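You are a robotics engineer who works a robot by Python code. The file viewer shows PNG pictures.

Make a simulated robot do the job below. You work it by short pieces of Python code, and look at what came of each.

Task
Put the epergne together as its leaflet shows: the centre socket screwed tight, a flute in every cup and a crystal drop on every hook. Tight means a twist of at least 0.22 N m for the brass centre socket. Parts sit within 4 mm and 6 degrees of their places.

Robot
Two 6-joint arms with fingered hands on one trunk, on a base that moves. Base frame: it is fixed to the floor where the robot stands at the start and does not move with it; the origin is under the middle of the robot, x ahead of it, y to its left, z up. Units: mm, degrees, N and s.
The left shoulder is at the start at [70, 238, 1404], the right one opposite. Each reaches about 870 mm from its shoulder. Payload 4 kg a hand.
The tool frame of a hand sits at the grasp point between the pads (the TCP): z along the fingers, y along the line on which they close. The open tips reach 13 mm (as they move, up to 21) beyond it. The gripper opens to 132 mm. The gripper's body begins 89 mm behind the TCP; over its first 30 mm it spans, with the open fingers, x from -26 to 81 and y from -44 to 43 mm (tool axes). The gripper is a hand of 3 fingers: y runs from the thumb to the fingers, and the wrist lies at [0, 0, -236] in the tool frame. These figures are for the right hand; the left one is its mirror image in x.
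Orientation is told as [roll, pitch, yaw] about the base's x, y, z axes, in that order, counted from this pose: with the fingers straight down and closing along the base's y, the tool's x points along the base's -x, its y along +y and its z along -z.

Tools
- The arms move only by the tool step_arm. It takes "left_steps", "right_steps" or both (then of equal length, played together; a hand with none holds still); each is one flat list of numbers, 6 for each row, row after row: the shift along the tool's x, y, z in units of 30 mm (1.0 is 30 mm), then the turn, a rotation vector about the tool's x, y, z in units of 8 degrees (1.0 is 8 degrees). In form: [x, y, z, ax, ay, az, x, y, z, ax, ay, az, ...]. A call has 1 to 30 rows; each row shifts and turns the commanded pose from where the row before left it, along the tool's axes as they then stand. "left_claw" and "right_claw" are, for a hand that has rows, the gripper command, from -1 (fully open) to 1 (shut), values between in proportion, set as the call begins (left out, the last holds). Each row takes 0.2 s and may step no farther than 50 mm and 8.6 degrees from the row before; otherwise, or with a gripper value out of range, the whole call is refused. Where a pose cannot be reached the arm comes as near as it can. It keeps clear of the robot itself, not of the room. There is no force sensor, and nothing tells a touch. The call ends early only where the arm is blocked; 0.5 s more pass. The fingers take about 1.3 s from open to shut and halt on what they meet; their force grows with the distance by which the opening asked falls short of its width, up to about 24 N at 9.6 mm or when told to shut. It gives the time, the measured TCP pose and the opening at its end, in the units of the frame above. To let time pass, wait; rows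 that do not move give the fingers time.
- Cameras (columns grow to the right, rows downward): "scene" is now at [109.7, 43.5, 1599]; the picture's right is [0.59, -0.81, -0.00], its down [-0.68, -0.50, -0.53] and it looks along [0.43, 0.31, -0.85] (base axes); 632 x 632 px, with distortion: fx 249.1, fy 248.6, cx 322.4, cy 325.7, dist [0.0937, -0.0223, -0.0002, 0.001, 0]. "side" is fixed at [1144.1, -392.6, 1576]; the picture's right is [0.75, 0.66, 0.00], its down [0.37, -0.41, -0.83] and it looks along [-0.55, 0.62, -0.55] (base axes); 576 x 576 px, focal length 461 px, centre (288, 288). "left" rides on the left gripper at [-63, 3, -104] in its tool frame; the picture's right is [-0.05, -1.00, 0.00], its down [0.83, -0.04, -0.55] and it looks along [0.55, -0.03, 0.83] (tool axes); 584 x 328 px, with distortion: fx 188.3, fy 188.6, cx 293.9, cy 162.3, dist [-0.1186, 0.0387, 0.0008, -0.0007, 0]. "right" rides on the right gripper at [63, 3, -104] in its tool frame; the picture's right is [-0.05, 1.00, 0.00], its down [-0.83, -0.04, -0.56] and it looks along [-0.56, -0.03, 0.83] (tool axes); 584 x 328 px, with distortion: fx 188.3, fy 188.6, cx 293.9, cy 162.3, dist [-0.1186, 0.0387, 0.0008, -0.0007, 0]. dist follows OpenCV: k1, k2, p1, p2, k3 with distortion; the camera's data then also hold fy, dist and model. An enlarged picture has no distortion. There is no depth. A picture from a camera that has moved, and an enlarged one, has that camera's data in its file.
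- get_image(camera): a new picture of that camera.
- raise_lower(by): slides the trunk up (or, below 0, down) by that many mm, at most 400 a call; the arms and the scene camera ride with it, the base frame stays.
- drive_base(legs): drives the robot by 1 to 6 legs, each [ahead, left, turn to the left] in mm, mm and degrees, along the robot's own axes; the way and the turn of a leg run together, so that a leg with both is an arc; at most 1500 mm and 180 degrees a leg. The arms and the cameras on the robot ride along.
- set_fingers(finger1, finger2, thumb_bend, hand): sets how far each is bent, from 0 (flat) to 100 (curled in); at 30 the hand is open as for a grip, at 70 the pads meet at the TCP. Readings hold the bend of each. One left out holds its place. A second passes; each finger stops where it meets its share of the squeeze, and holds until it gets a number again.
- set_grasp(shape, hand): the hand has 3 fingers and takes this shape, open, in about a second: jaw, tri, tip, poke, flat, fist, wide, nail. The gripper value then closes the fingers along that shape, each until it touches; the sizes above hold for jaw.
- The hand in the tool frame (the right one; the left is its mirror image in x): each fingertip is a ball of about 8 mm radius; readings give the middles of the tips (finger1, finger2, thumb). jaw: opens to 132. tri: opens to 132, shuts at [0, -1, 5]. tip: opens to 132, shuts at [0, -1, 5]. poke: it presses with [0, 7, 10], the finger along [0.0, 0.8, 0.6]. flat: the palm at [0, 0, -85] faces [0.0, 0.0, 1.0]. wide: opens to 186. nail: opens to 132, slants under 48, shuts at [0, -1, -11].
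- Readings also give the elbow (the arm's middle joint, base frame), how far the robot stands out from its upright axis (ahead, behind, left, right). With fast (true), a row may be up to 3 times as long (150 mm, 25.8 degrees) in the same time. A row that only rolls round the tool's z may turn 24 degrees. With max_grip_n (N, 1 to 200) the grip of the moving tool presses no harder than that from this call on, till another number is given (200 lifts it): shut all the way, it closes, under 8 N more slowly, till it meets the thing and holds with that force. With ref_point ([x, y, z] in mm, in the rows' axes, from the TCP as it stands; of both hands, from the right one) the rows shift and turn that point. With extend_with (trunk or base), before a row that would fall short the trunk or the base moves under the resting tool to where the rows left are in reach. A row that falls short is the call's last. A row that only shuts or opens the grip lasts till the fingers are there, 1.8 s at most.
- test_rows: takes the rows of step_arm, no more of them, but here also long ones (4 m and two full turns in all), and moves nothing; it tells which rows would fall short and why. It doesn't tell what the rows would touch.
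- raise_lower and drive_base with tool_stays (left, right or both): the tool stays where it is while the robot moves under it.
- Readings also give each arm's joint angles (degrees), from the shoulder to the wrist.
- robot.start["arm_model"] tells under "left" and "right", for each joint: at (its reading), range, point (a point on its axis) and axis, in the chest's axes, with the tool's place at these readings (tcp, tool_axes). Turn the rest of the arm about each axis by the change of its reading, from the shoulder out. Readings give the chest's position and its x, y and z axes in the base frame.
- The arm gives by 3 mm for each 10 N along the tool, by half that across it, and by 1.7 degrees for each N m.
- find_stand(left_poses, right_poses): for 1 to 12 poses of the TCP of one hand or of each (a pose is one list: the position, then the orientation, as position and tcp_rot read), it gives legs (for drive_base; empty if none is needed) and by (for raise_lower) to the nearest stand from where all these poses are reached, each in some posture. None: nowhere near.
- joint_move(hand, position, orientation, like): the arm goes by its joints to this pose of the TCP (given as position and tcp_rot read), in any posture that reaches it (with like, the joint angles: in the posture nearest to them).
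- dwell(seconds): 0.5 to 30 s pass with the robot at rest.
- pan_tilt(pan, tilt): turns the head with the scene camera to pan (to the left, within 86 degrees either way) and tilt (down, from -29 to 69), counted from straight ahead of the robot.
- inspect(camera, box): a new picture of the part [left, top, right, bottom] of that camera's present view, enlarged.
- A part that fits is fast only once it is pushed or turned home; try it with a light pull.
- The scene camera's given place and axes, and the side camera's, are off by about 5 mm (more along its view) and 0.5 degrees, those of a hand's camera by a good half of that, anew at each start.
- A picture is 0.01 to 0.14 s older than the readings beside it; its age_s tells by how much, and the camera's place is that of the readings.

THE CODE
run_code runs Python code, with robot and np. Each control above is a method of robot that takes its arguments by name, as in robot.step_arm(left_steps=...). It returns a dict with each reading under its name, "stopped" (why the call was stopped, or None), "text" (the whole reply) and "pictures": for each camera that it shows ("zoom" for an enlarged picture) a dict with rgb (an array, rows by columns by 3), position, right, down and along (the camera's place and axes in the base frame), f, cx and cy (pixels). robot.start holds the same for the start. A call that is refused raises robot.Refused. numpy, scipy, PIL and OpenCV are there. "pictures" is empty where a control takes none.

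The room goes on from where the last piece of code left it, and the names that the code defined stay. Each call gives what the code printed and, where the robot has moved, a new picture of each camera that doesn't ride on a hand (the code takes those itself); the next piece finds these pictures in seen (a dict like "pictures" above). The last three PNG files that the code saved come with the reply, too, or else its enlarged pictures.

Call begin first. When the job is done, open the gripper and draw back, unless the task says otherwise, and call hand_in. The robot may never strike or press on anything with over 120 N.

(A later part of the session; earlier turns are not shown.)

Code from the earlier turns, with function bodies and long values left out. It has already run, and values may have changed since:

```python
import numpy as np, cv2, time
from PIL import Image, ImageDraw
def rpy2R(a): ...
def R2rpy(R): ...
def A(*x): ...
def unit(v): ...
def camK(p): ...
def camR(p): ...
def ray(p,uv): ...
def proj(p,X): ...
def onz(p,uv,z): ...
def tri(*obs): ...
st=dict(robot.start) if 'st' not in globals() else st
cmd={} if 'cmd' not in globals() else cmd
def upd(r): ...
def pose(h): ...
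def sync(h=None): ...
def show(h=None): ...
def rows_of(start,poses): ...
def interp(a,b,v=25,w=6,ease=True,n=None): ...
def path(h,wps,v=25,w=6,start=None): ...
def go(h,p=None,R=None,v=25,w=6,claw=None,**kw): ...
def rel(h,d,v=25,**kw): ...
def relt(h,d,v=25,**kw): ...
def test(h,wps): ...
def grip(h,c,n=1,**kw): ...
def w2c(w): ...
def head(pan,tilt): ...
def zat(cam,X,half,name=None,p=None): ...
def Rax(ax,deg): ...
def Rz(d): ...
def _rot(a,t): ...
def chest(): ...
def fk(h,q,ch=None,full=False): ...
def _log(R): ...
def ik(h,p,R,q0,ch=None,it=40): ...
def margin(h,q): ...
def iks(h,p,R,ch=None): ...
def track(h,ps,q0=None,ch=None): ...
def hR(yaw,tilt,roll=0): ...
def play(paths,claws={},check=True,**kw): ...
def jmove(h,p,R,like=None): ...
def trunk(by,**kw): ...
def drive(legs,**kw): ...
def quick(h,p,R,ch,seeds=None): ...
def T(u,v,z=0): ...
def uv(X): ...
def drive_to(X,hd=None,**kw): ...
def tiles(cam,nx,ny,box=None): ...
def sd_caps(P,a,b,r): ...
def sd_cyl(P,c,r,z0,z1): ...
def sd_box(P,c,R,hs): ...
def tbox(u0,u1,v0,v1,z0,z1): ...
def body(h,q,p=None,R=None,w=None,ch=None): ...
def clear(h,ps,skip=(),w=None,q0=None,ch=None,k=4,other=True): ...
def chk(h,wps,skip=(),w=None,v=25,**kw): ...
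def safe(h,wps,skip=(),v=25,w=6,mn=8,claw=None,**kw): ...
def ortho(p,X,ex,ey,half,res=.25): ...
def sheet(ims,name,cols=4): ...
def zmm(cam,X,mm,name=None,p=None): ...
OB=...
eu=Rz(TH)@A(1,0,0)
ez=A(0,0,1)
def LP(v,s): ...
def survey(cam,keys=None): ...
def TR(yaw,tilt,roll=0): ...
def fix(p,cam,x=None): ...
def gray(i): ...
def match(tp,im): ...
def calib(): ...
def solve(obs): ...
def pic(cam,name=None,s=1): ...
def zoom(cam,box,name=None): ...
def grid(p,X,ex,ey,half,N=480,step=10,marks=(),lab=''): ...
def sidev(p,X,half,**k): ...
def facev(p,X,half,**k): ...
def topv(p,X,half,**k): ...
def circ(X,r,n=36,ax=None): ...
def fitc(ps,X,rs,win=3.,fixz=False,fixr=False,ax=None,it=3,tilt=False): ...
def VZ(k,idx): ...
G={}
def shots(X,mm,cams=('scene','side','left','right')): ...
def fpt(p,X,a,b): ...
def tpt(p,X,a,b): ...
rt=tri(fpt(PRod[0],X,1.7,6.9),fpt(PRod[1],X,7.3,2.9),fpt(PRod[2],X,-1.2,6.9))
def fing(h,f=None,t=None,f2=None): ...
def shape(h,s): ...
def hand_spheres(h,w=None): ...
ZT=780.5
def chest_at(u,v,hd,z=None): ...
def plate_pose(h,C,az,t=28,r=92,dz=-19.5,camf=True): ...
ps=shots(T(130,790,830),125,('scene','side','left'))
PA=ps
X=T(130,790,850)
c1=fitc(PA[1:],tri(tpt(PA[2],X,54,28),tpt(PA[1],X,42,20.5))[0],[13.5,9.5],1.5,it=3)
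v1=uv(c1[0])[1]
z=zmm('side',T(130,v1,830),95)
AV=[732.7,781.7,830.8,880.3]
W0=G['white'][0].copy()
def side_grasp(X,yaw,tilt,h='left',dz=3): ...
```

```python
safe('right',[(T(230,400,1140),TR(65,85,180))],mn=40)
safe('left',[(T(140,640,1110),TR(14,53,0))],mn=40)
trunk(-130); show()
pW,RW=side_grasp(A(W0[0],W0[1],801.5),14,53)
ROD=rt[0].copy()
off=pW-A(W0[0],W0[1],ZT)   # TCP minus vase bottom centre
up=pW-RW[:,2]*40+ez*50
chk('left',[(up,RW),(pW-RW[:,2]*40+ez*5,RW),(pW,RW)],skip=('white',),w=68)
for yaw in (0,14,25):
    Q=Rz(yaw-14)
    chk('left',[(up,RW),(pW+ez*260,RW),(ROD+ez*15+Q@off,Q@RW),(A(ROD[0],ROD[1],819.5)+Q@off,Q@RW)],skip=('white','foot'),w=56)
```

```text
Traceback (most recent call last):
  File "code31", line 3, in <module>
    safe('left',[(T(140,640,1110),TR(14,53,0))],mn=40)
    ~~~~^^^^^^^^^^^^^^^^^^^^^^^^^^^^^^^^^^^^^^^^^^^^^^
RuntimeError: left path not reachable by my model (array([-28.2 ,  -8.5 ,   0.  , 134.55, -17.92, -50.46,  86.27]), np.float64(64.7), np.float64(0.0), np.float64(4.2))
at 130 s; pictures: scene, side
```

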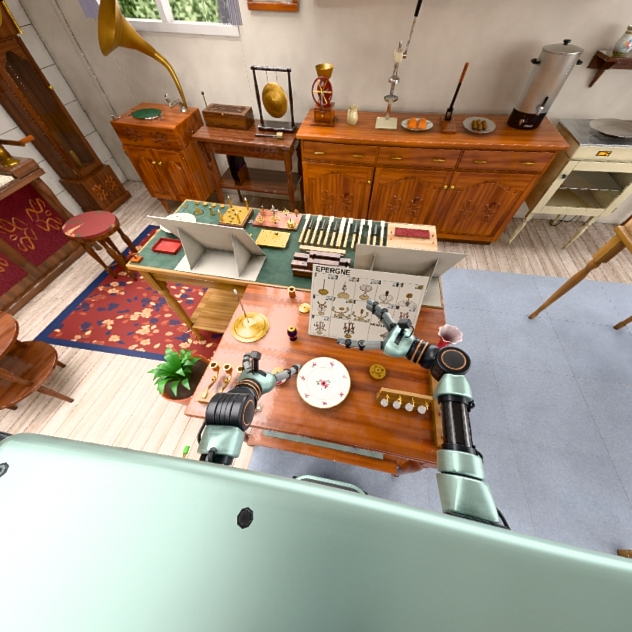

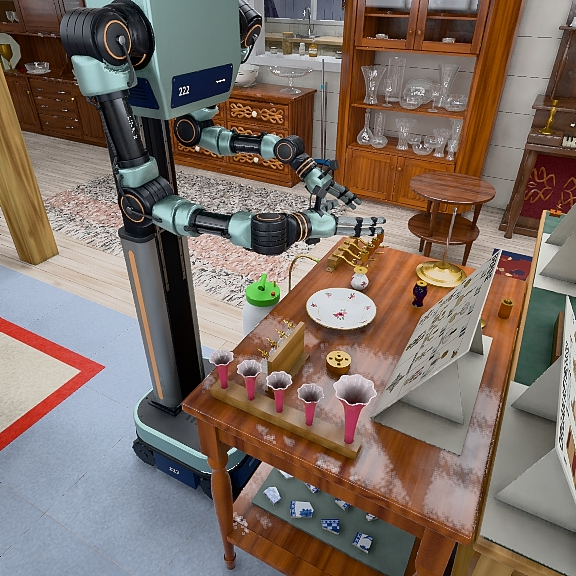

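```python
drive([[10,-50,0]]); trunk(-100); show()
pW,RW=side_grasp(A(W0[0],W0[1],801.5),14,53)
ROD=rt[0].copy()
off=pW-A(W0[0],W0[1],ZT)   # TCP minus vase bottom centre
up=pW-RW[:,2]*40+ez*70
chk('left',[(up,RW),(pW-RW[:,2]*40+ez*5,RW),(pW,RW)],skip=('white',),w=68)
for yaw in (0,14,25):
    Q=Rz(yaw-14)
    chk('left',[(up,RW),(pW+ez*120,RW),(T(290,760,1060),Q@RW),(ROD+ez*15+Q@off,Q@RW),(A(ROD[0],ROD[1],819.5)+Q@off,Q@RW)],skip=('white','foot'),w=56)
```

```text
None [131.1, 267.1, 13.5]
left [487.  571.3 930.5] [ -0.1 -50.   12.9] w 131.3 err [0. 0. 0.] [0. 0. 0.] q [-33.1, -7.7, 0.0, 125.4, -1.0, -42.2, 82.9]
right [ 643.3  380.3 1039.4] [  2.5  85.  -99.4] w 132.1 err [0. 0. 0.] [0. 0. 0.] q [1.5, -2.9, 0.0, 93.1, 79.6, -65.6, 7.0]
left q [-20.   2.   0.  92. -28. -22. 126.] err 0.2 margin 2.4 jump 8.2 [('table', (2, 'ftip', 11)), ('arm0cup', (7, 'f', 11)), ('plate', (9, 'th', 11)), ('arm0s', (16, 'f', 11))]
left q [ 29.  24.   0.  32.  77. -23.  24.] err 0.2 margin 2.4 jump 13.0 [('rod', (23, 'ftip', 25)), ('table', (41, 'ftip', 33)), ('arm0cup', (46, 'ftip', 5)), ('arm0s', (71, 'f', 4))]
left q [ 24.  21.   0.  42.  28. -16.  81.] err 0.2 margin 2.4 jump 8.2 [('rod', (23, 'ftip', 25)), ('table', (41, 'ftip', 33)), ('arm0cup', (46, 'ftip', 5)), ('arm0s', (71, 'f', 4))]
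left q [ 25.  17.   0.  44. -11. -20. 123.] err 0.2 margin 2.4 jump 8.2 [('rod', (23, 'ftip', 25)), ('table', (41, 'ftip', 33)), ('arm0cup', (46, 'ftip', 5)), ('arm0s', (71, 'f', 4))]
at 133 s; pictures: scene, side
```

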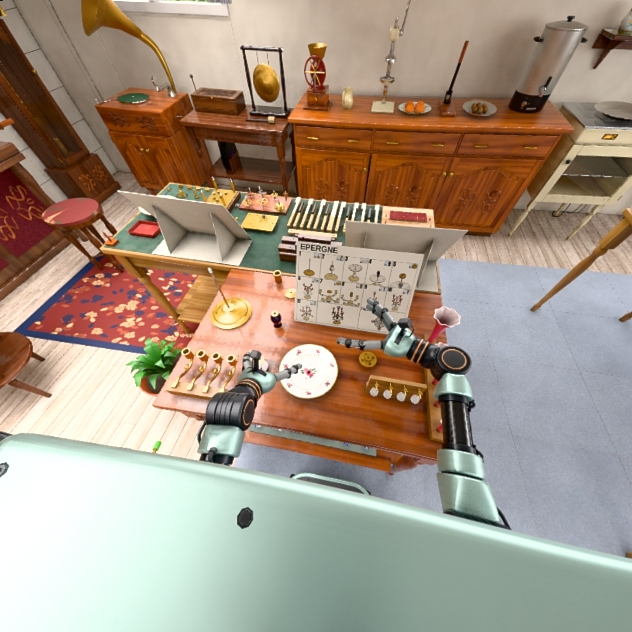

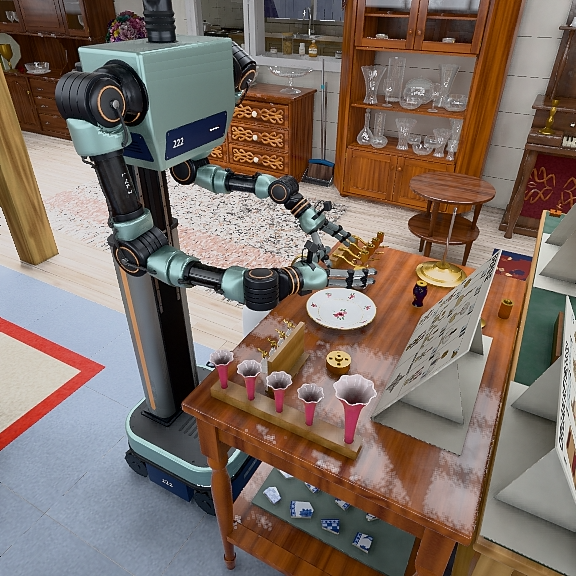

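```python
def trim(h,tol=.5,n=2,rot=True):
    for i in range(n):
        p,R=pose(h); c=cmd[h]
        if np.linalg.norm(p-c[0])<tol and np.degrees(np.linalg.norm(_log(R@c[1].T)))<.35: break
        if np.linalg.norm(p-c[0])>6: raise RuntimeError(f'far off {p-c[0]}')
        cmd[h]=(p,R if rot else c[1]); play({h:[c]},check=False)
safe('left',[(up,RW)],mn=15,claw=w2c(68)); grip('left',w2c(68),n=3)
safe('left',[(pW-RW[:,2]*45+ez*2,RW)],mn=8,v=15); trim('left'); show('left')
X=A(W0[0],W0[1],810)
ps=shots(X,70,('scene','side','left'))
sheet([facev(p,X,70,N=500,marks=[circ(W0,21),circ(A(W0[0],W0[1],799),28)]) for p in ps],'a.png',3)
```

```text
left [478.1 644.  832. ] [ -0.2 -52.9  27.1] w 68.1 err [ 0.13  0.61 -0.39] [-0.15  0.03  0.14] q [-28.0, 0.8, 0.0, 102.5, -26.1, -24.9, 123.2]
at 139 s; pictures: scene, side, a.png
```

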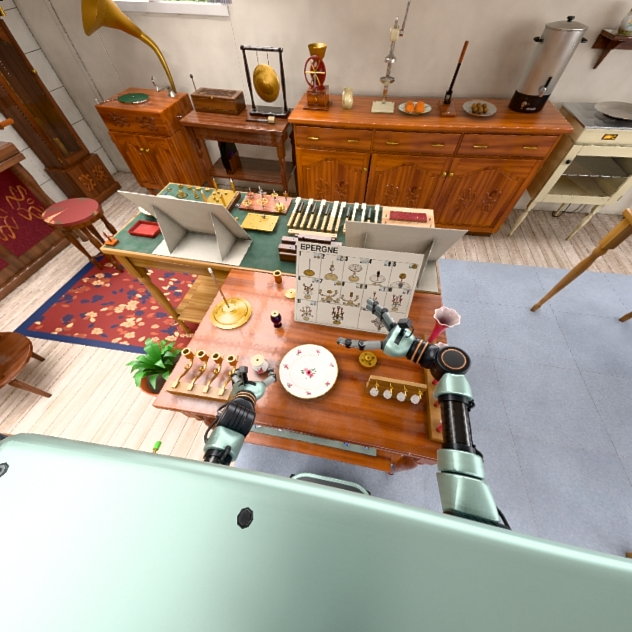

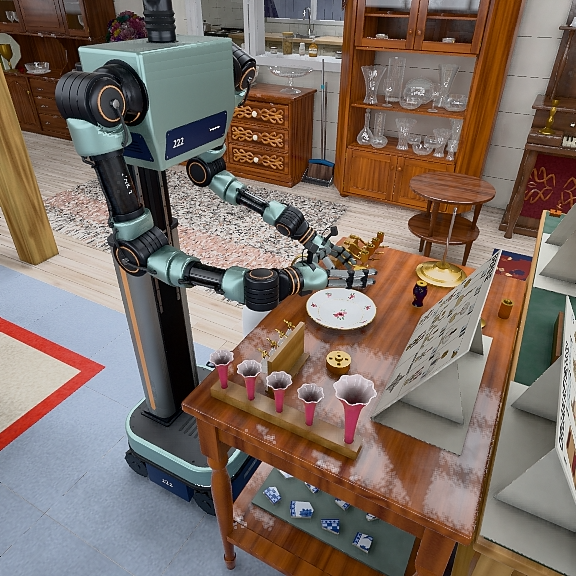

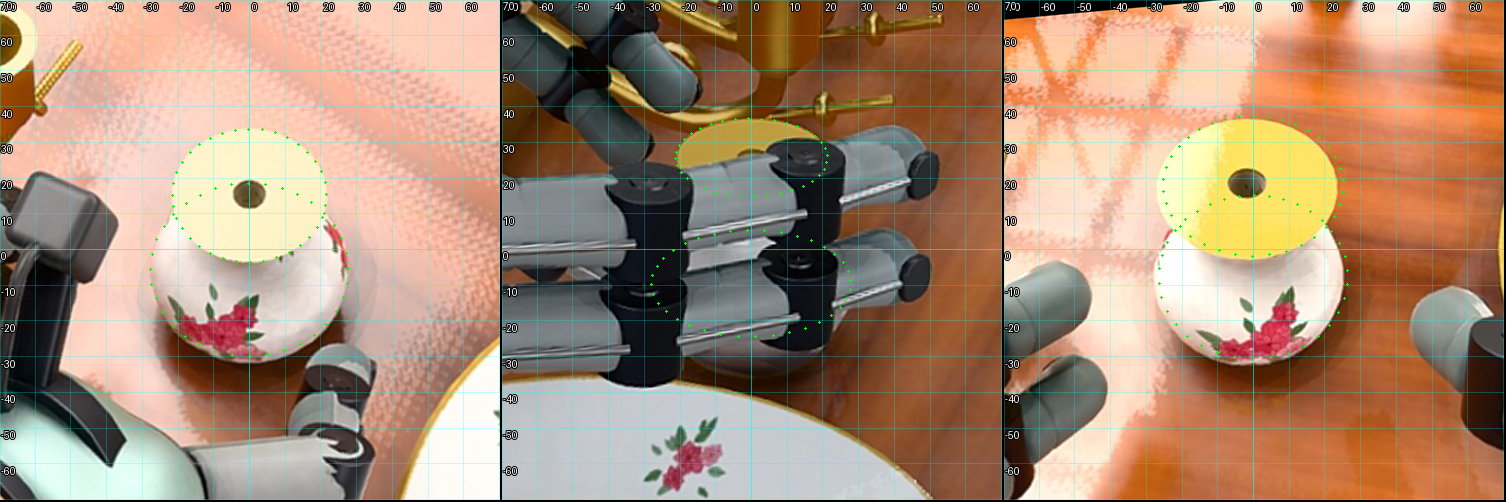

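```python
go('left',pW+RW[:,1]*.7,v=10); show('left')
grip('left',1,n=1,max_grip_n=12); grip('left',1,n=3); show('left'); print(st['left_fingertips'])
HOLD=pose('left')
rel('left',[0,0,30],v=8); show('left'); print(st['left_fingertips'])
def carry(h,X,ref):
    p,R=pose(h); return p+R@(ref[1].T@(np.array(X)-ref[0]))
Wt=carry('left',W0,HOLD); X=Wt-ez*30
ps=shots(X,60,('scene','side','left','right'))
sheet([facev(p,X,55,N=450,marks=[circ(Wt,21),circ(Wt-ez*41,28)]) for p in ps],'a.png',4)
```

```text
left [508.4 660.2 803.5] [ -0.1 -52.8  27.1] w 68.1 err [-1.33 -0.02  0.19] [-0.14  0.15  0.22] q [-20.6, 2.3, 0.0, 92.2, -27.7, -22.2, 126.6]
left [508.3 660.3 803.6] [ -0.1 -52.8  27.1] w 47.1 err [-1.43  0.08  0.29] [-0.14  0.15  0.22] q [-20.6, 2.3, 0.0, 92.2, -27.6, -22.3, 126.5]
[[-11.4, 27.3, 5.3], [11.7, 29.0, 6.0], [0.3, -35.2, 4.9]]
left [508.1 661.2 831.5] [ -0.3 -53.1  27. ] w 47.1 err [-1.63  0.98 -1.81] [-0.12 -0.17 -0.04] q [-22.5, 2.6, 0.0, 99.1, -23.2, -26.6, 122.0]
[[-11.4, 27.3, 5.3], [11.7, 29.0, 6.0], [0.3, -35.2, 4.9]]
at 144 s; pictures: scene, side, a.png
```

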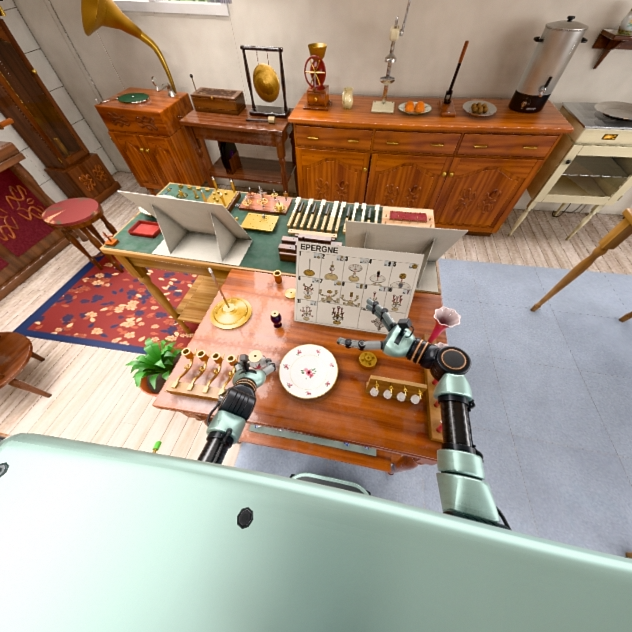

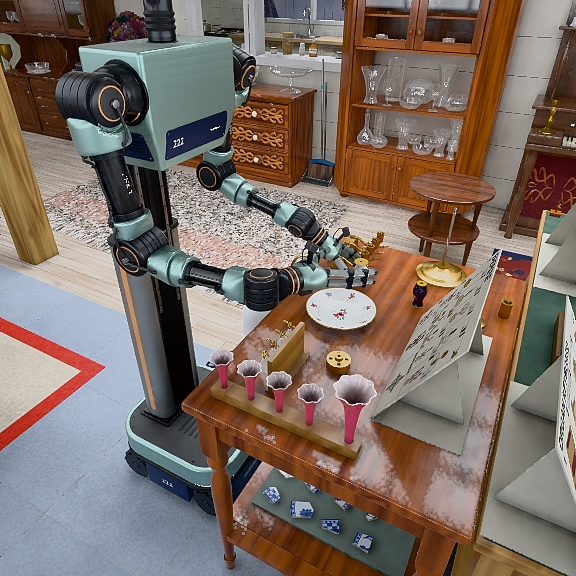

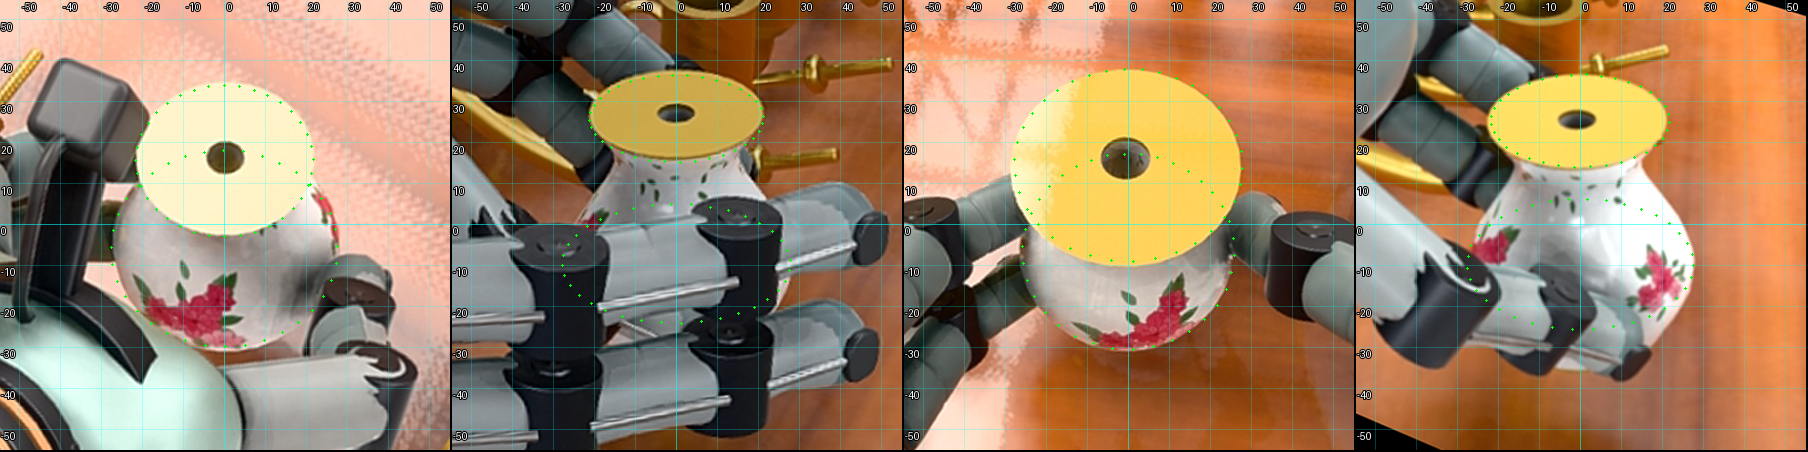

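```python
rel('left',[0,0,90],v=20)
off=HOLD[0]-A(W0[0],W0[1],ZT); RH=HOLD[1]
safe('left',[(T(290,760,1070),RH),(ROD+ez*12+off,RH)],skip=('white',),mn=10); trim('left'); show('left')
def look(X,mm,cams,N=450,marks=(),name='a.png',fn=None,step=10):
    P={c:zmm(c,X,mm*1.1) for c in cams}; P={c:p for c,p in P.items() if p is not None}
    sheet([(fn or facev)(p,X,mm,N=N,marks=marks,lab=c,step=step) for c,p in P.items()],name,4 if N<=480 else 3)
    return P
Wt=carry('left',W0,HOLD); print(uv(Wt),uv(ROD))
P=look(ROD+ez*25,55,('scene','side','right','left'),marks=[circ(Wt,21),circ(Wt-ez*41,28),circ(ROD,3),circ(ROD-ez*30,4)])
```

```text
left [ 670.8  895.  1052.3] [ -0.6 -52.8  27.3] w 47.1 err [ 0.02  0.65 -0.14] [-0.27 -0.14 -0.2 ] q [16.7, 34.2, 0.0, 88.0, 21.7, -53.4, 105.2]
[ 383.24  844.61 1088.83] [ 383.13  843.81 1017.34]
at 151 s; pictures: scene, side, a.png
```

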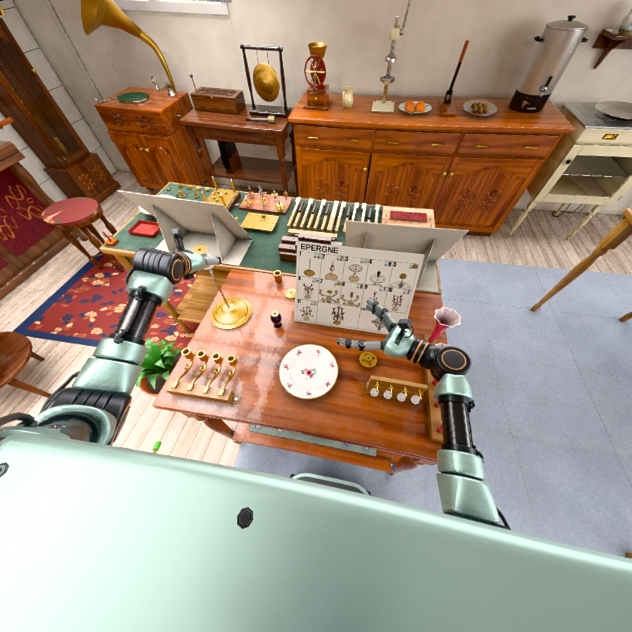

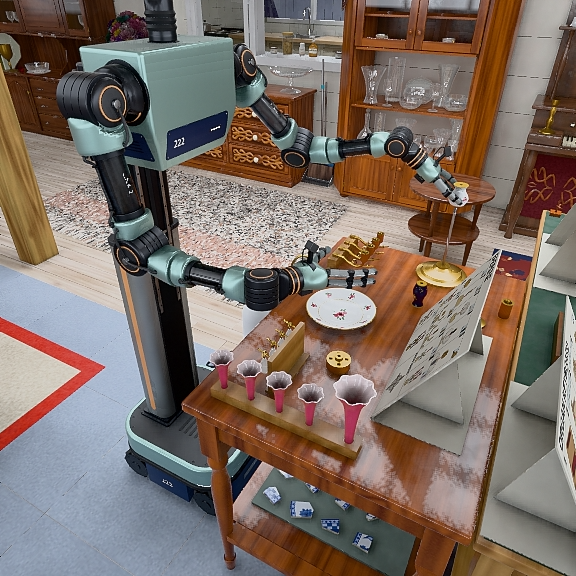

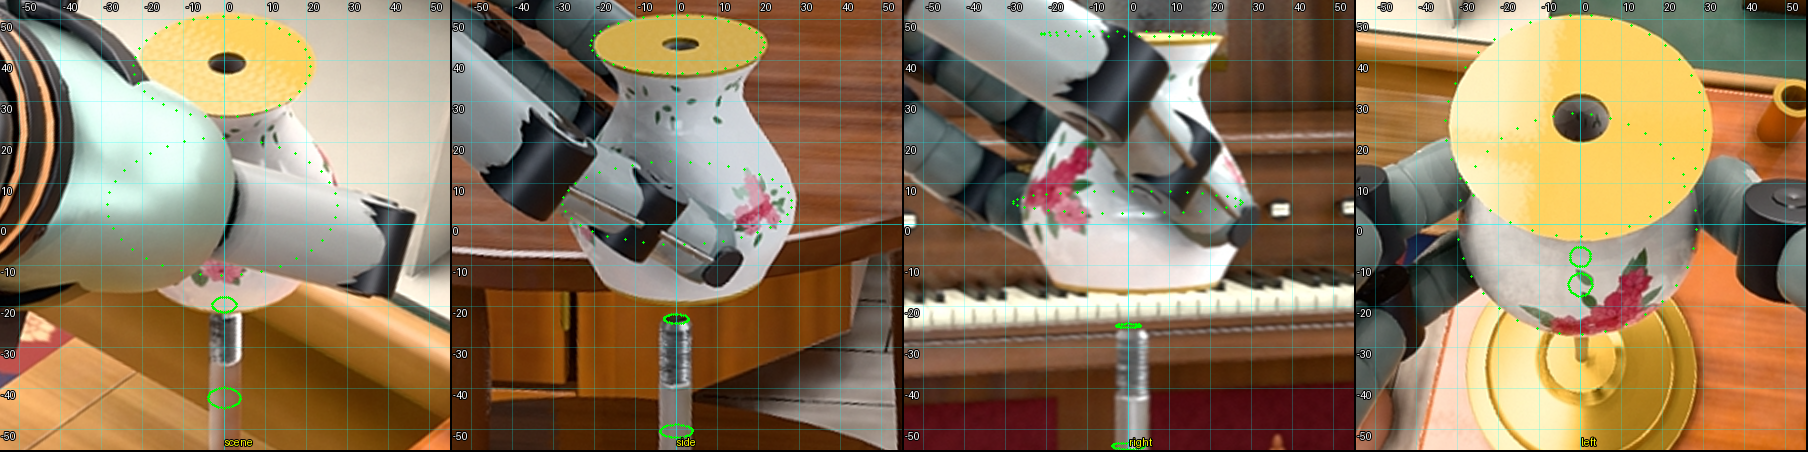

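```python
lib6=r'''
def lat(p,X):
    d=np.array(X)-p['position']; return unit(np.cross(d,ez))
def mid(p,X,r,dz=1.5,win=2.5,rw=1.5,ax=None):
    """sideways offset of a silhouette's midline at X (half width about r); gives offset, radius, edge strengths"""
    X=np.array(X,float); ax=ez if ax is None else unit(ax); ex=unit(np.cross(X-p['position'],ax))
    s=np.arange(-(r+win+rw+1),r+win+rw+1,.05); zs=np.linspace(-dz,dz,9)
    m=proj(p,(X+s[None,:,None]*ex+zs[:,None,None]*ax).reshape(-1,3)).reshape(len(zs),len(s),2).astype(np.float32)
    g=cv2.remap(p['rgb'].astype(np.float32),m[...,0],m[...,1],cv2.INTER_CUBIC,borderMode=cv2.BORDER_REPLICATE).mean(0)
    from scipy.ndimage import gaussian_filter1d as gf
    Gd=np.linalg.norm(gf(g,5,axis=0,order=1),axis=1)*20
    os_=np.arange(-win,win,.05); rs=np.arange(r-rw,r+rw,.05)
    L=np.interp(os_[:,None]-rs[None],s,Gd); Rr=np.interp(os_[:,None]+rs[None],s,Gd)
    i,j=np.unravel_index((np.sqrt(L)*np.sqrt(Rr)).argmax(),L.shape)
    return round(os_[i],2),round(rs[j],2),round(L[i,j]),round(Rr[i,j])
def lsq_off(items):
    M=np.array([e[:2] for e,o in items]); b=np.array([o for e,o in items]); x=np.linalg.lstsq(M,b,rcond=None)[0]
    return A(x[0],x[1],0),M@x-b
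'''
open('lib6.py','w').write(lib6); exec(lib6)
for c,p in P.items():
    print(c,'ex',lat(p,ROD),'rod',mid(p,ROD-ez*(25 if c!='left' else 150),4,4,rw=.6),'top',mid(p,Wt,21,.3,rw=.6),'belly',mid(p,Wt-ez*41,28),'base',mid(p,Wt-ez*58,21,.5))
```

```text
scene ex [ 0.81 -0.59  0.  ] rod (np.float64(0.1), np.float64(4.05), 118, 60) top (np.float64(1.25), np.float64(20.65), 282, 77) belly (np.float64(-2.5), np.float64(27.95), 6, 6) base (np.float64(0.45), np.float64(22.0), 3, 6)
side ex [ 0.94  0.34 -0.  ] rod (np.float64(-0.4), np.float64(4.0), 207, 183) top (np.float64(0.65), np.float64(21.0), 252, 166) belly (np.float64(0.3), np.float64(28.55), 65, 329) base (np.float64(0.9), np.float64(21.45), 280, 296)
right ex [ 1.   -0.07  0.  ] rod (np.float64(0.75), np.float64(4.15), 100, 134) top (np.float64(-2.5), np.float64(20.4), 6, 25) belly (np.float64(2.0), np.float64(28.3), 159, 113) base (np.float64(1.95), np.float64(21.75), 142, 288)
left ex [ 0.35 -0.93  0.  ] rod (np.float64(0.25), np.float64(3.8), 113, 101) top (np.float64(0.75), np.float64(21.2), 281, 99) belly (np.float64(-0.55), np.float64(27.35), 108, 61) base (np.float64(-2.15), np.float64(22.2), 16, 10)
at 151 s; pictures: none, as the robot has not moved
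```

```python
rel('left',[-1.2,-.15,-4],v=3); show('left'); Wt=carry('left',W0,HOLD)
for c in ('side','right'):
    p=zmm(c,ROD+ez*25,60); print(c,mid(p,ROD-ez*25,4,4,rw=.6),mid(p,Wt-ez*58,21.5,.5))
rel('left',[0,0,-18],v=3); show('left'); print(st['left_fingertips']); Wt=carry('left',W0,HOLD)
P=look(ROD+ez*10,55,('scene','side','right','left'),marks=[circ(Wt,21),circ(Wt-ez*41,28),circ(ROD-ez*30,4)])
```

```text
left [ 669.6  893.3 1049.3] [ -0.6 -52.8  27.3] w 47.1 err [ 0.02 -0.9   0.86] [-0.27 -0.14 -0.2 ] q [16.2, 34.1, 0.0, 88.0, 21.5, -52.9, 105.3]
side (np.float64(-0.4), np.float64(4.0), 206, 188) (np.float64(0.65), np.float64(21.95), 244, 281)
right (np.float64(0.8), np.float64(4.1), 88, 123) (np.float64(1.35), np.float64(22.15), 185, 279)
left [ 668.9  892.8 1030.4] [ -0.7 -52.8  27.3] w 47.1 err [-0.68 -1.4  -0.04] [-0.32 -0.17 -0.28] q [15.5, 33.0, 0.0, 86.1, 20.8, -50.4, 104.7]
[[-11.4, 27.3, 5.3], [11.5, 27.5, 4.6], [0.3, -35.2, 4.9]]
at 154 s; pictures: scene, side, a.png
```

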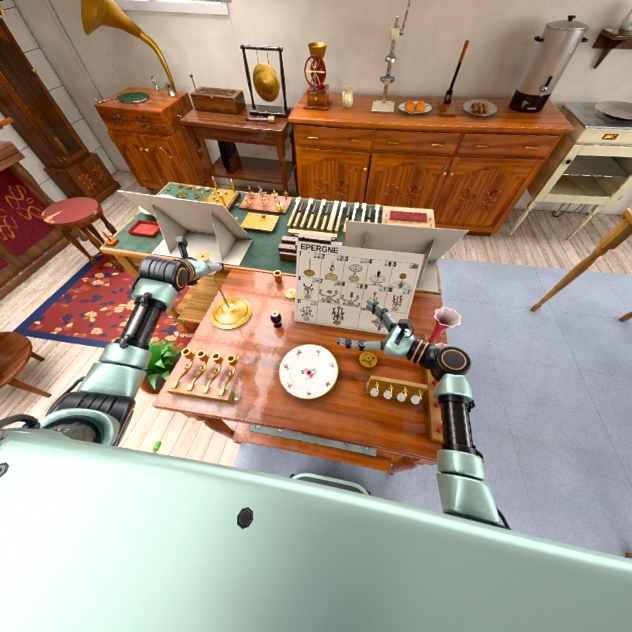

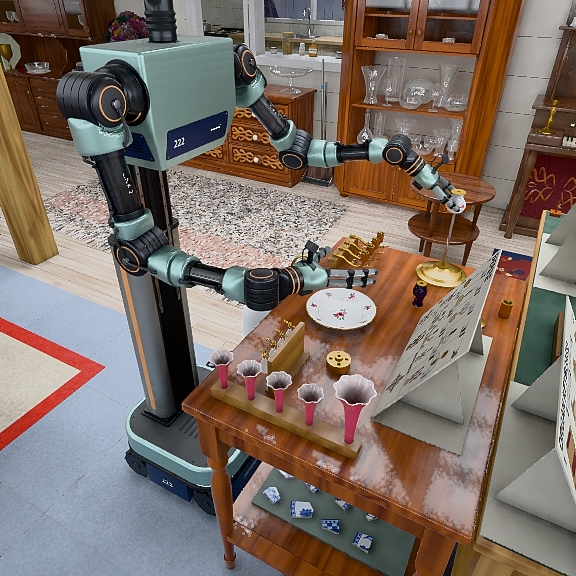

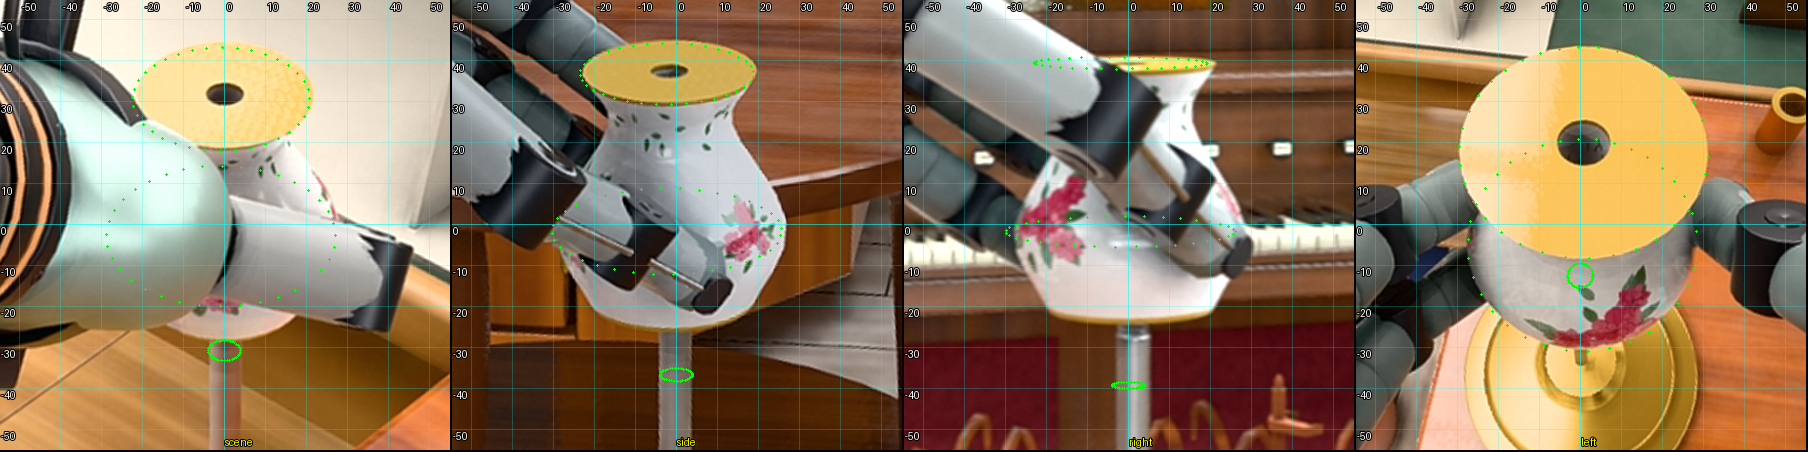

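```python
pz=cmd['left'][0].copy(); pz[:2]=A(669.8,893.8)
for z in (1005,970,920,870,846):
    pz[2]=z; go('left',pz,v=8); trim('left',tol=1.,n=1); show('left')
Wt=carry('left',W0,HOLD); print(Wt)
P=look(A(ROD[0],ROD[1],840),60,('scene','side','right','left'),marks=[circ(Wt,21),circ(Wt-ez*41,28),circ(G['foot'][0],22)])
```

```text
left [ 669.4  892.1 1003.3] [  0.3 -52.7  27. ] w 47.0 err [-0.4 -1.7 -1.7] [0.17 0.2  0.22] q [15.2, 30.7, 0.0, 82.5, 18.5, -46.9, 104.0]
left [668.6 892.7 970.6] [  0.  -52.7  26.9] w 47.0 err [-1.2 -1.1  0.6] [ 0.01  0.12 -0.12] q [14.8, 29.0, 0.0, 77.5, 18.7, -41.5, 101.6]
left [669.  893.5 919.8] [ -0.2 -52.8  27.5] w 47.0 err [-0.8 -0.3 -0.2] [-0.05 -0.03  0.32] q [15.8, 25.6, 0.0, 67.8, 17.9, -33.0, 98.6]
left [670.9 893.4 869.6] [ -0.2 -52.7  27. ] w 46.2 err [ 1.1 -0.4 -0.4] [-0.1   0.06 -0.18] q [18.9, 22.8, 0.0, 55.4, 21.4, -24.0, 91.2]
left [669.8 892.8 846.2] [  0.2 -52.7  27.1] w 46.2 err [ 0.  -1.   0.2] [0.12 0.17 0.24] q [21.5, 21.3, 0.0, 47.2, 23.4, -18.4, 87.1]
[673.79 893.12 882.71]
at 165 s; pictures: scene, side, a.png
```

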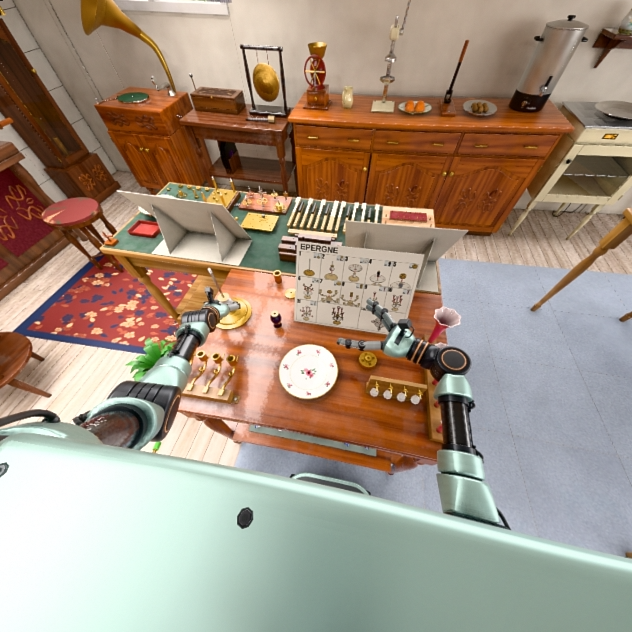

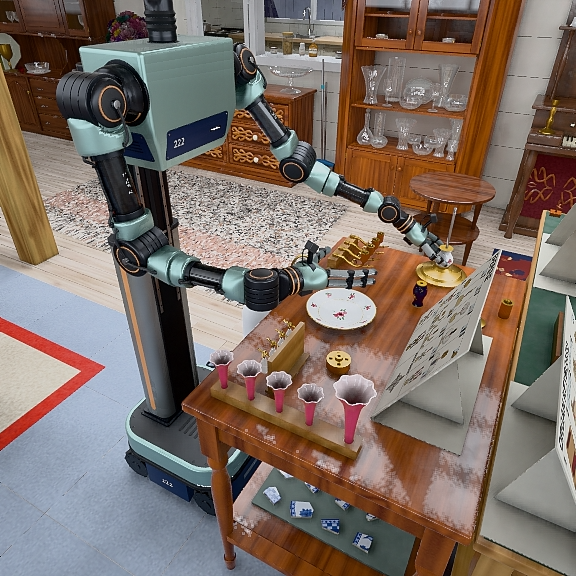

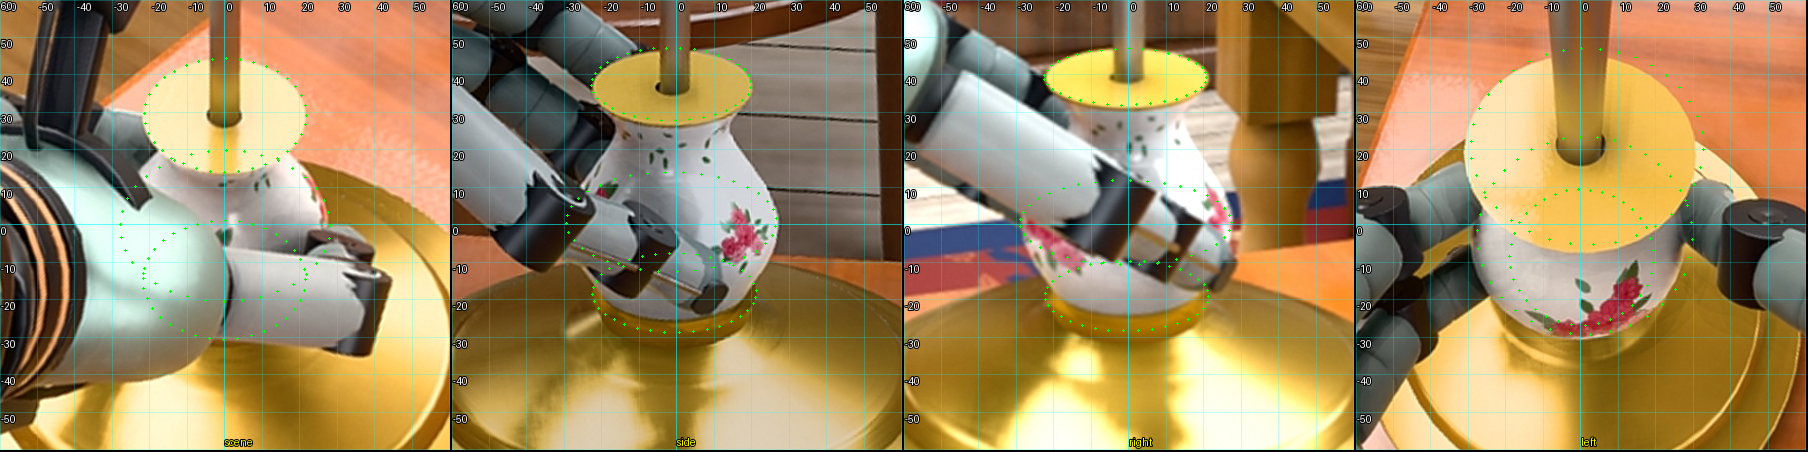

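```python
rel('left',[0,0,-3],v=2); grip('left',w2c(75),n=4)
relt('left',[0,0,-60],v=12)
OB['white']=('cyl',ROD,28,819,880)
B0=G['blue'][0].copy()
pB,RB=side_grasp(A(B0[0],B0[1],827),0,53)
pre=pB-RB[:,2]*50
chk('left',[(T(270,760,920),RB),(pre,RB),(pB,RB)],skip=('blue',),w=60)
B1=T(470,720,B0[2])
chk('left',[(T(270,760,920),RB),(pre,RB),(pB,RB),(pB+ez*15,RB),(pB+ez*15+B1-B0,RB),(pB+B1-B0,RB),(pre+B1-B0,RB)],skip=('blue',),w=60)
X=A(ROD[0],ROD[1],850); P=look(X,60,('scene','side','right','left'))
print(fitc(list(P.values()),X+ez*29.5,[21],1.5))
```

```text
left q [ 12.   6.   0.  64.  13. -23.  82.] err 0.0 margin 14.7 jump 8.5 [('white', (24, 'ftip', 0)), ('table', (28, 'ftip', 15)), ('leaflet', (40, 'thtip', 15)), ('leafback', (46, 'thtip', 15))]
left q [  28.   13.    0.   45.   30.  -25. -172.] err 878.9 margin 0.0 jump 177.2 [('foot', (17, 'f', 24)), ('white', (24, 'ftip', 0)), ('table', (28, 'ftip', 24)), ('leaflet', (40, 'thtip', 15))]
(array([674.49, 894.1 , 879.38]), array([21.28]), np.float64(0.55))
at 170 s; pictures: scene, side, a.png
```

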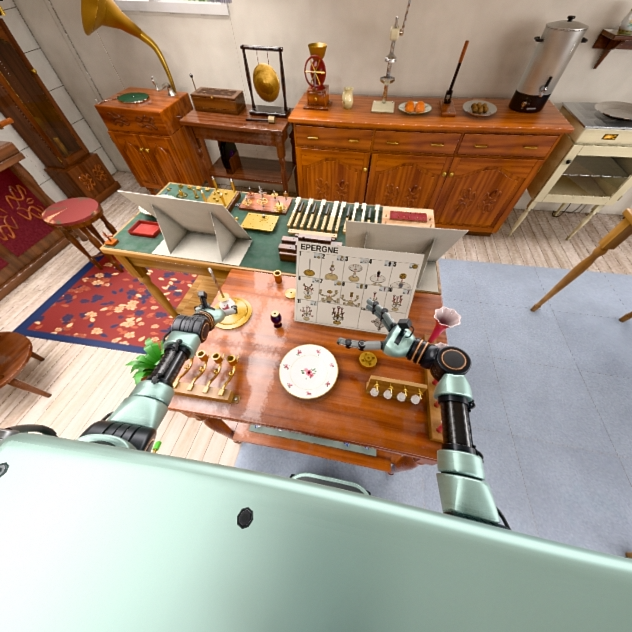

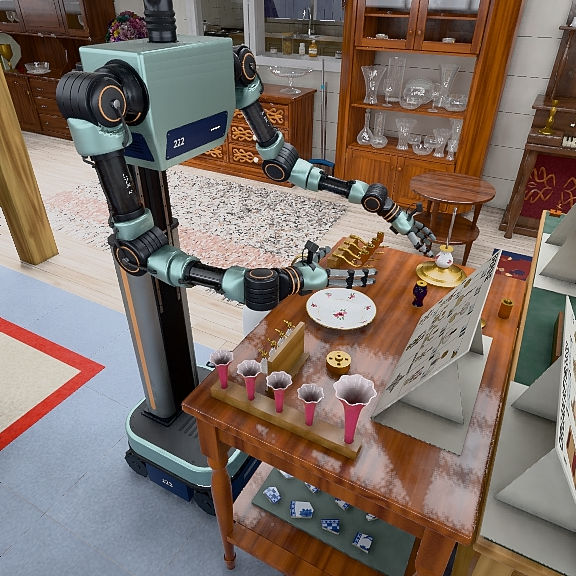

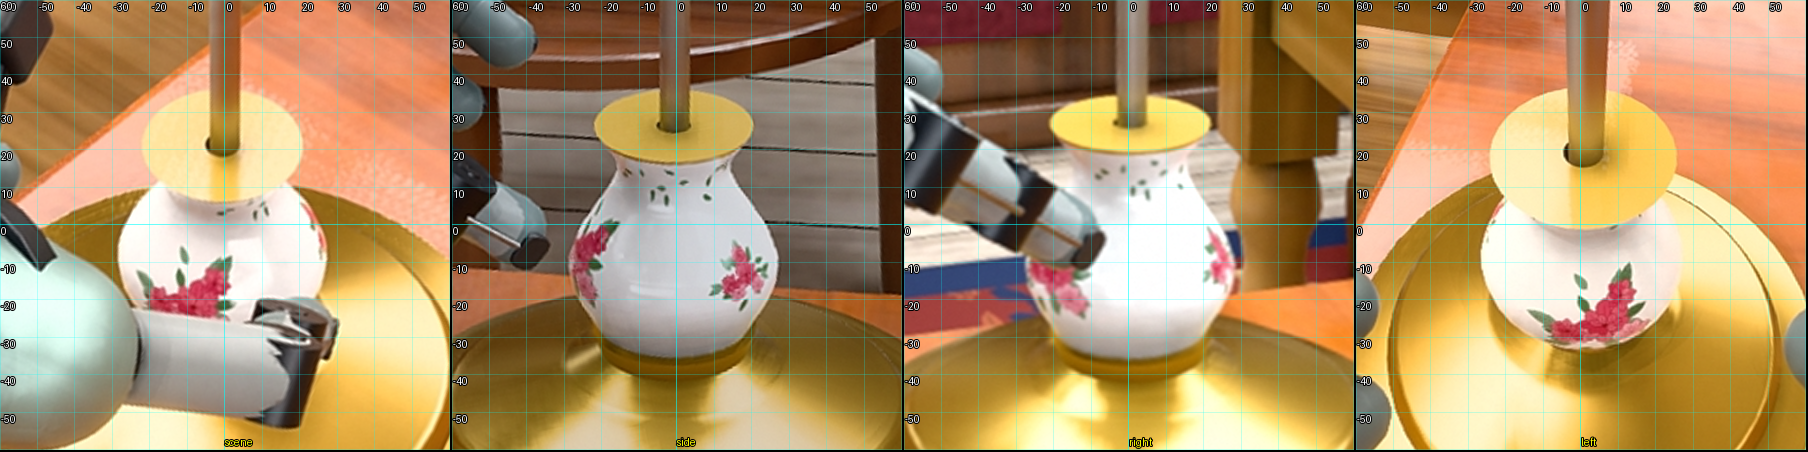

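```python
safe('right',[(cmd['right'][0]+ez*110,None)],mn=30)
safe('left',[(T(290,770,900),None),(T(280,720,1020),RB)],mn=15,claw=w2c(60))
trunk(-90); drive([[25,0,0]]); show()
chk('left',[(pre,RB),(pB,RB),(pB+ez*15,RB),(pB+ez*15+B1-B0,RB),(pB+B1-B0,RB),(pre+B1-B0,RB)],skip=('blue',),w=60);
```

```text
None [152.1, 277.9, 13.1]
left [624.9 756.1 927.7] [  0.4 -53.   12.7] w 59.9 err [0. 0. 0.] [0. 0. 0.] q [-6.4, 33.5, 0.0, 113.2, 21.0, -51.3, 105.9]
right [ 667.9  387.4 1060.3] [  2.1  85.1 -99.9] w 132.1 err [0. 0. 0.] [0. 0. 0.] q [4.5, -4.1, 0.0, 109.9, 70.7, -70.8, 27.6]
left q [ 17.  17.   0.  76.  22. -41.  83.] err 0.0 margin 17.1 jump 9.3 [('foot', (17, 'f', 17)), ('table', (28, 'ftip', 17)), ('white', (29, 'f', 20)), ('leaflet', (40, 'thtip', 8))]
at 178 s; pictures: scene, side
```

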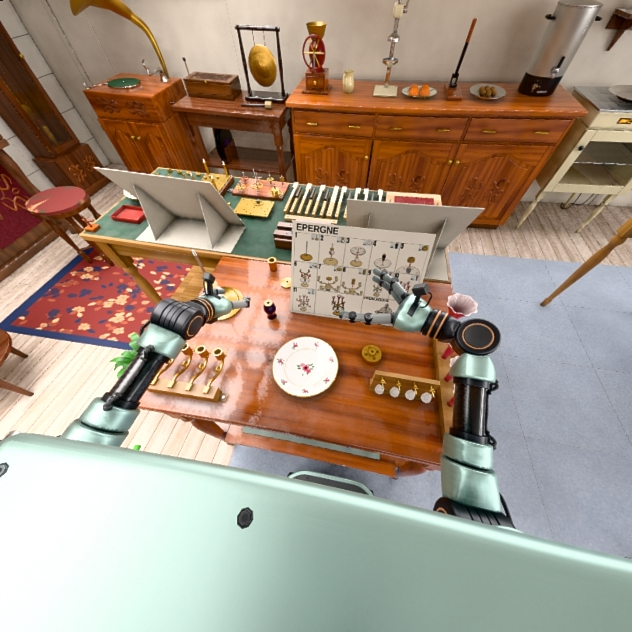

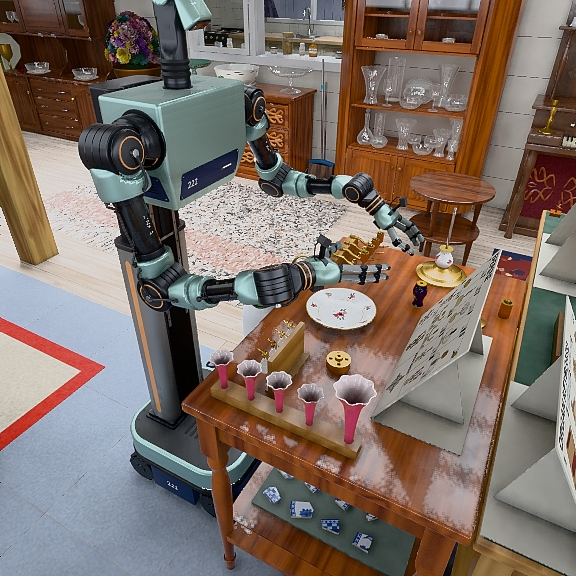

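```python
safe('left',[(pre,RB)],mn=10,v=20); trim('left')
go('left',pB,v=10); trim('left',n=1); grip('left',1,n=1,max_grip_n=10); grip('left',1,n=3); show('left'); print(st['left_fingertips'])
HOLD=pose('left'); rel('left',[0,0,12],v=5)
Bt=carry('left',B0,HOLD)
P=look(Bt-ez*35,55,('scene','side','right','left'),marks=[circ(Bt,14),circ(Bt-ez*29,20.5),circ(Bt-ez*74,16.5)])
```

```text
left [694.4 697.6 827.4] [  0.4 -52.8  12.7] w 34.8 err [-0.38  0.84 -1.41] [0.19 0.25 0.22] q [3.2, 8.4, 0.0, 90.8, 8.3, -41.1, 89.9]
[[-11.7, 23.0, 5.4], [12.6, 24.1, 4.4], [-0.5, -26.7, 3.7]]
at 188 s; pictures: scene, side, a.png
```

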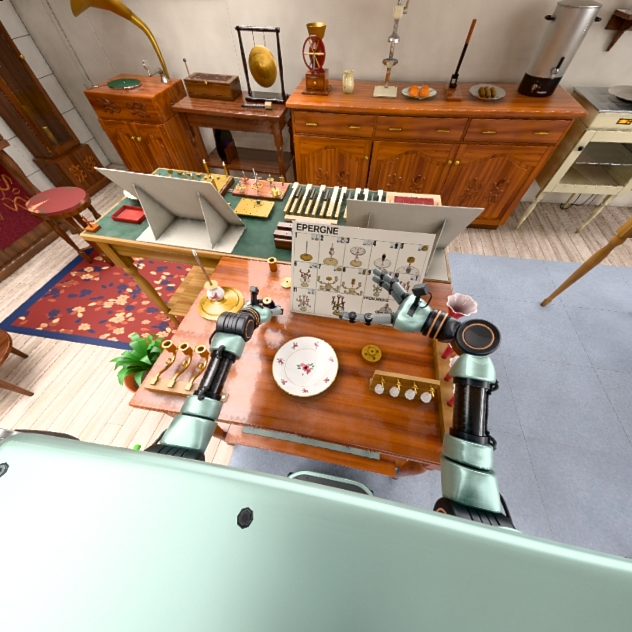

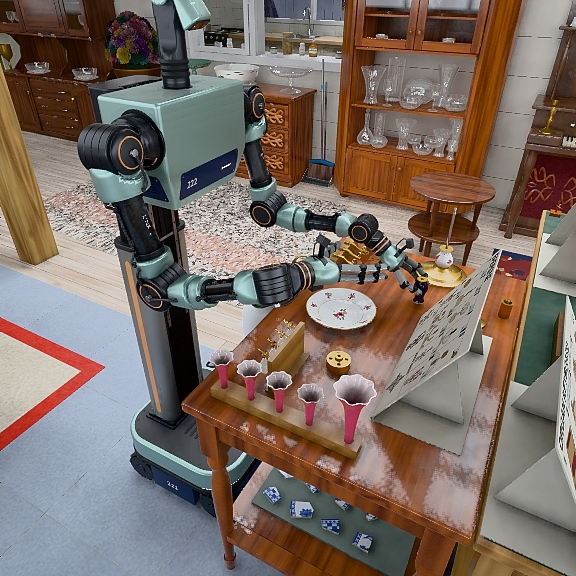

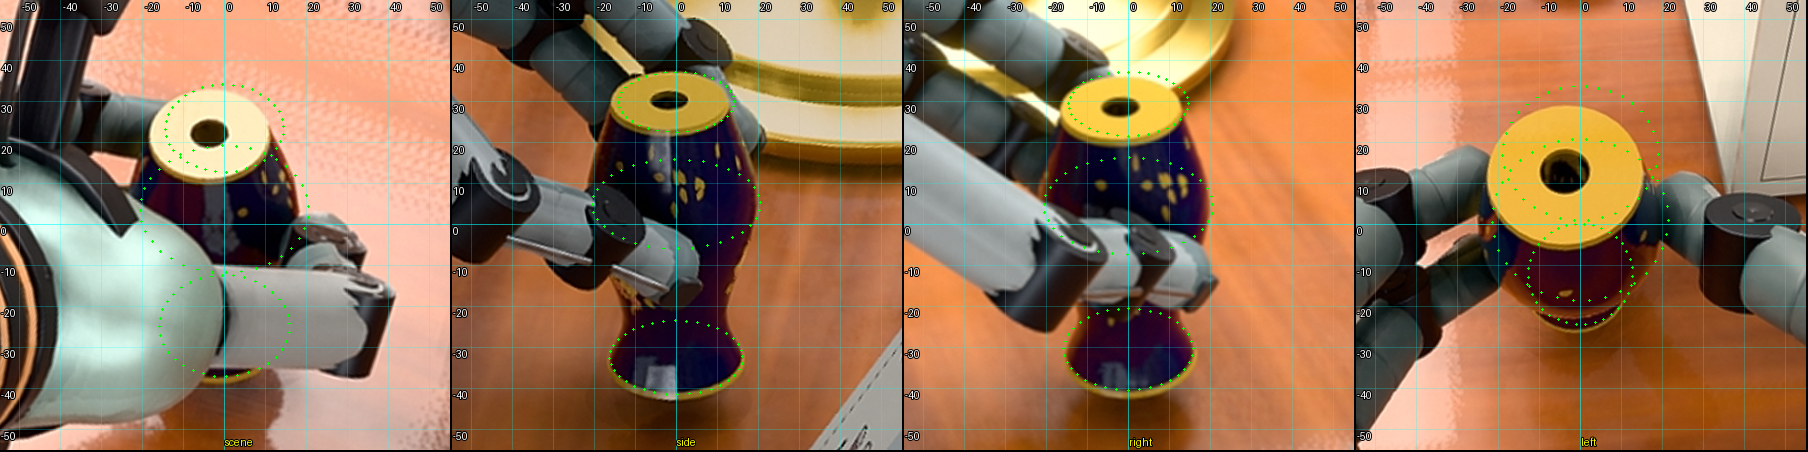

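```python
d=B1-B0; safe('left',[(cmd['left'][0]+d,None)],skip=('blue',),v=15); trim('left',n=1)
go('left',A(cmd['left'][0][0],cmd['left'][0][1],HOLD[0][2]+.5),v=3); show('left')
grip('left',w2c(42),n=4); grip('left',w2c(62),n=3); relt('left',[0,0,-55],v=12)
P=look(B1-ez*35,55,('scene','right','left'),marks=[circ(B1,14),circ(B1-ez*74,16.5)])
G['blue']=fitc(list(P.values()),B1,[14,4.4],2.5,it=4); print(uv(G['blue'][0]),G['blue'][1:])
```

```text
left [786.5 791.1 827.7] [  0.4 -52.9  12.7] w 33.9 err [ 2.03 -1.6  -0.2 ] [0.21 0.15 0.22] q [26.4, 13.8, 0.0, 57.9, 23.3, -32.7, 76.1]
[471.84 719.14 854.49] (array([14.09,  4.4 ]), np.float64(0.65))
at 198 s; pictures: scene, side, a.png
```

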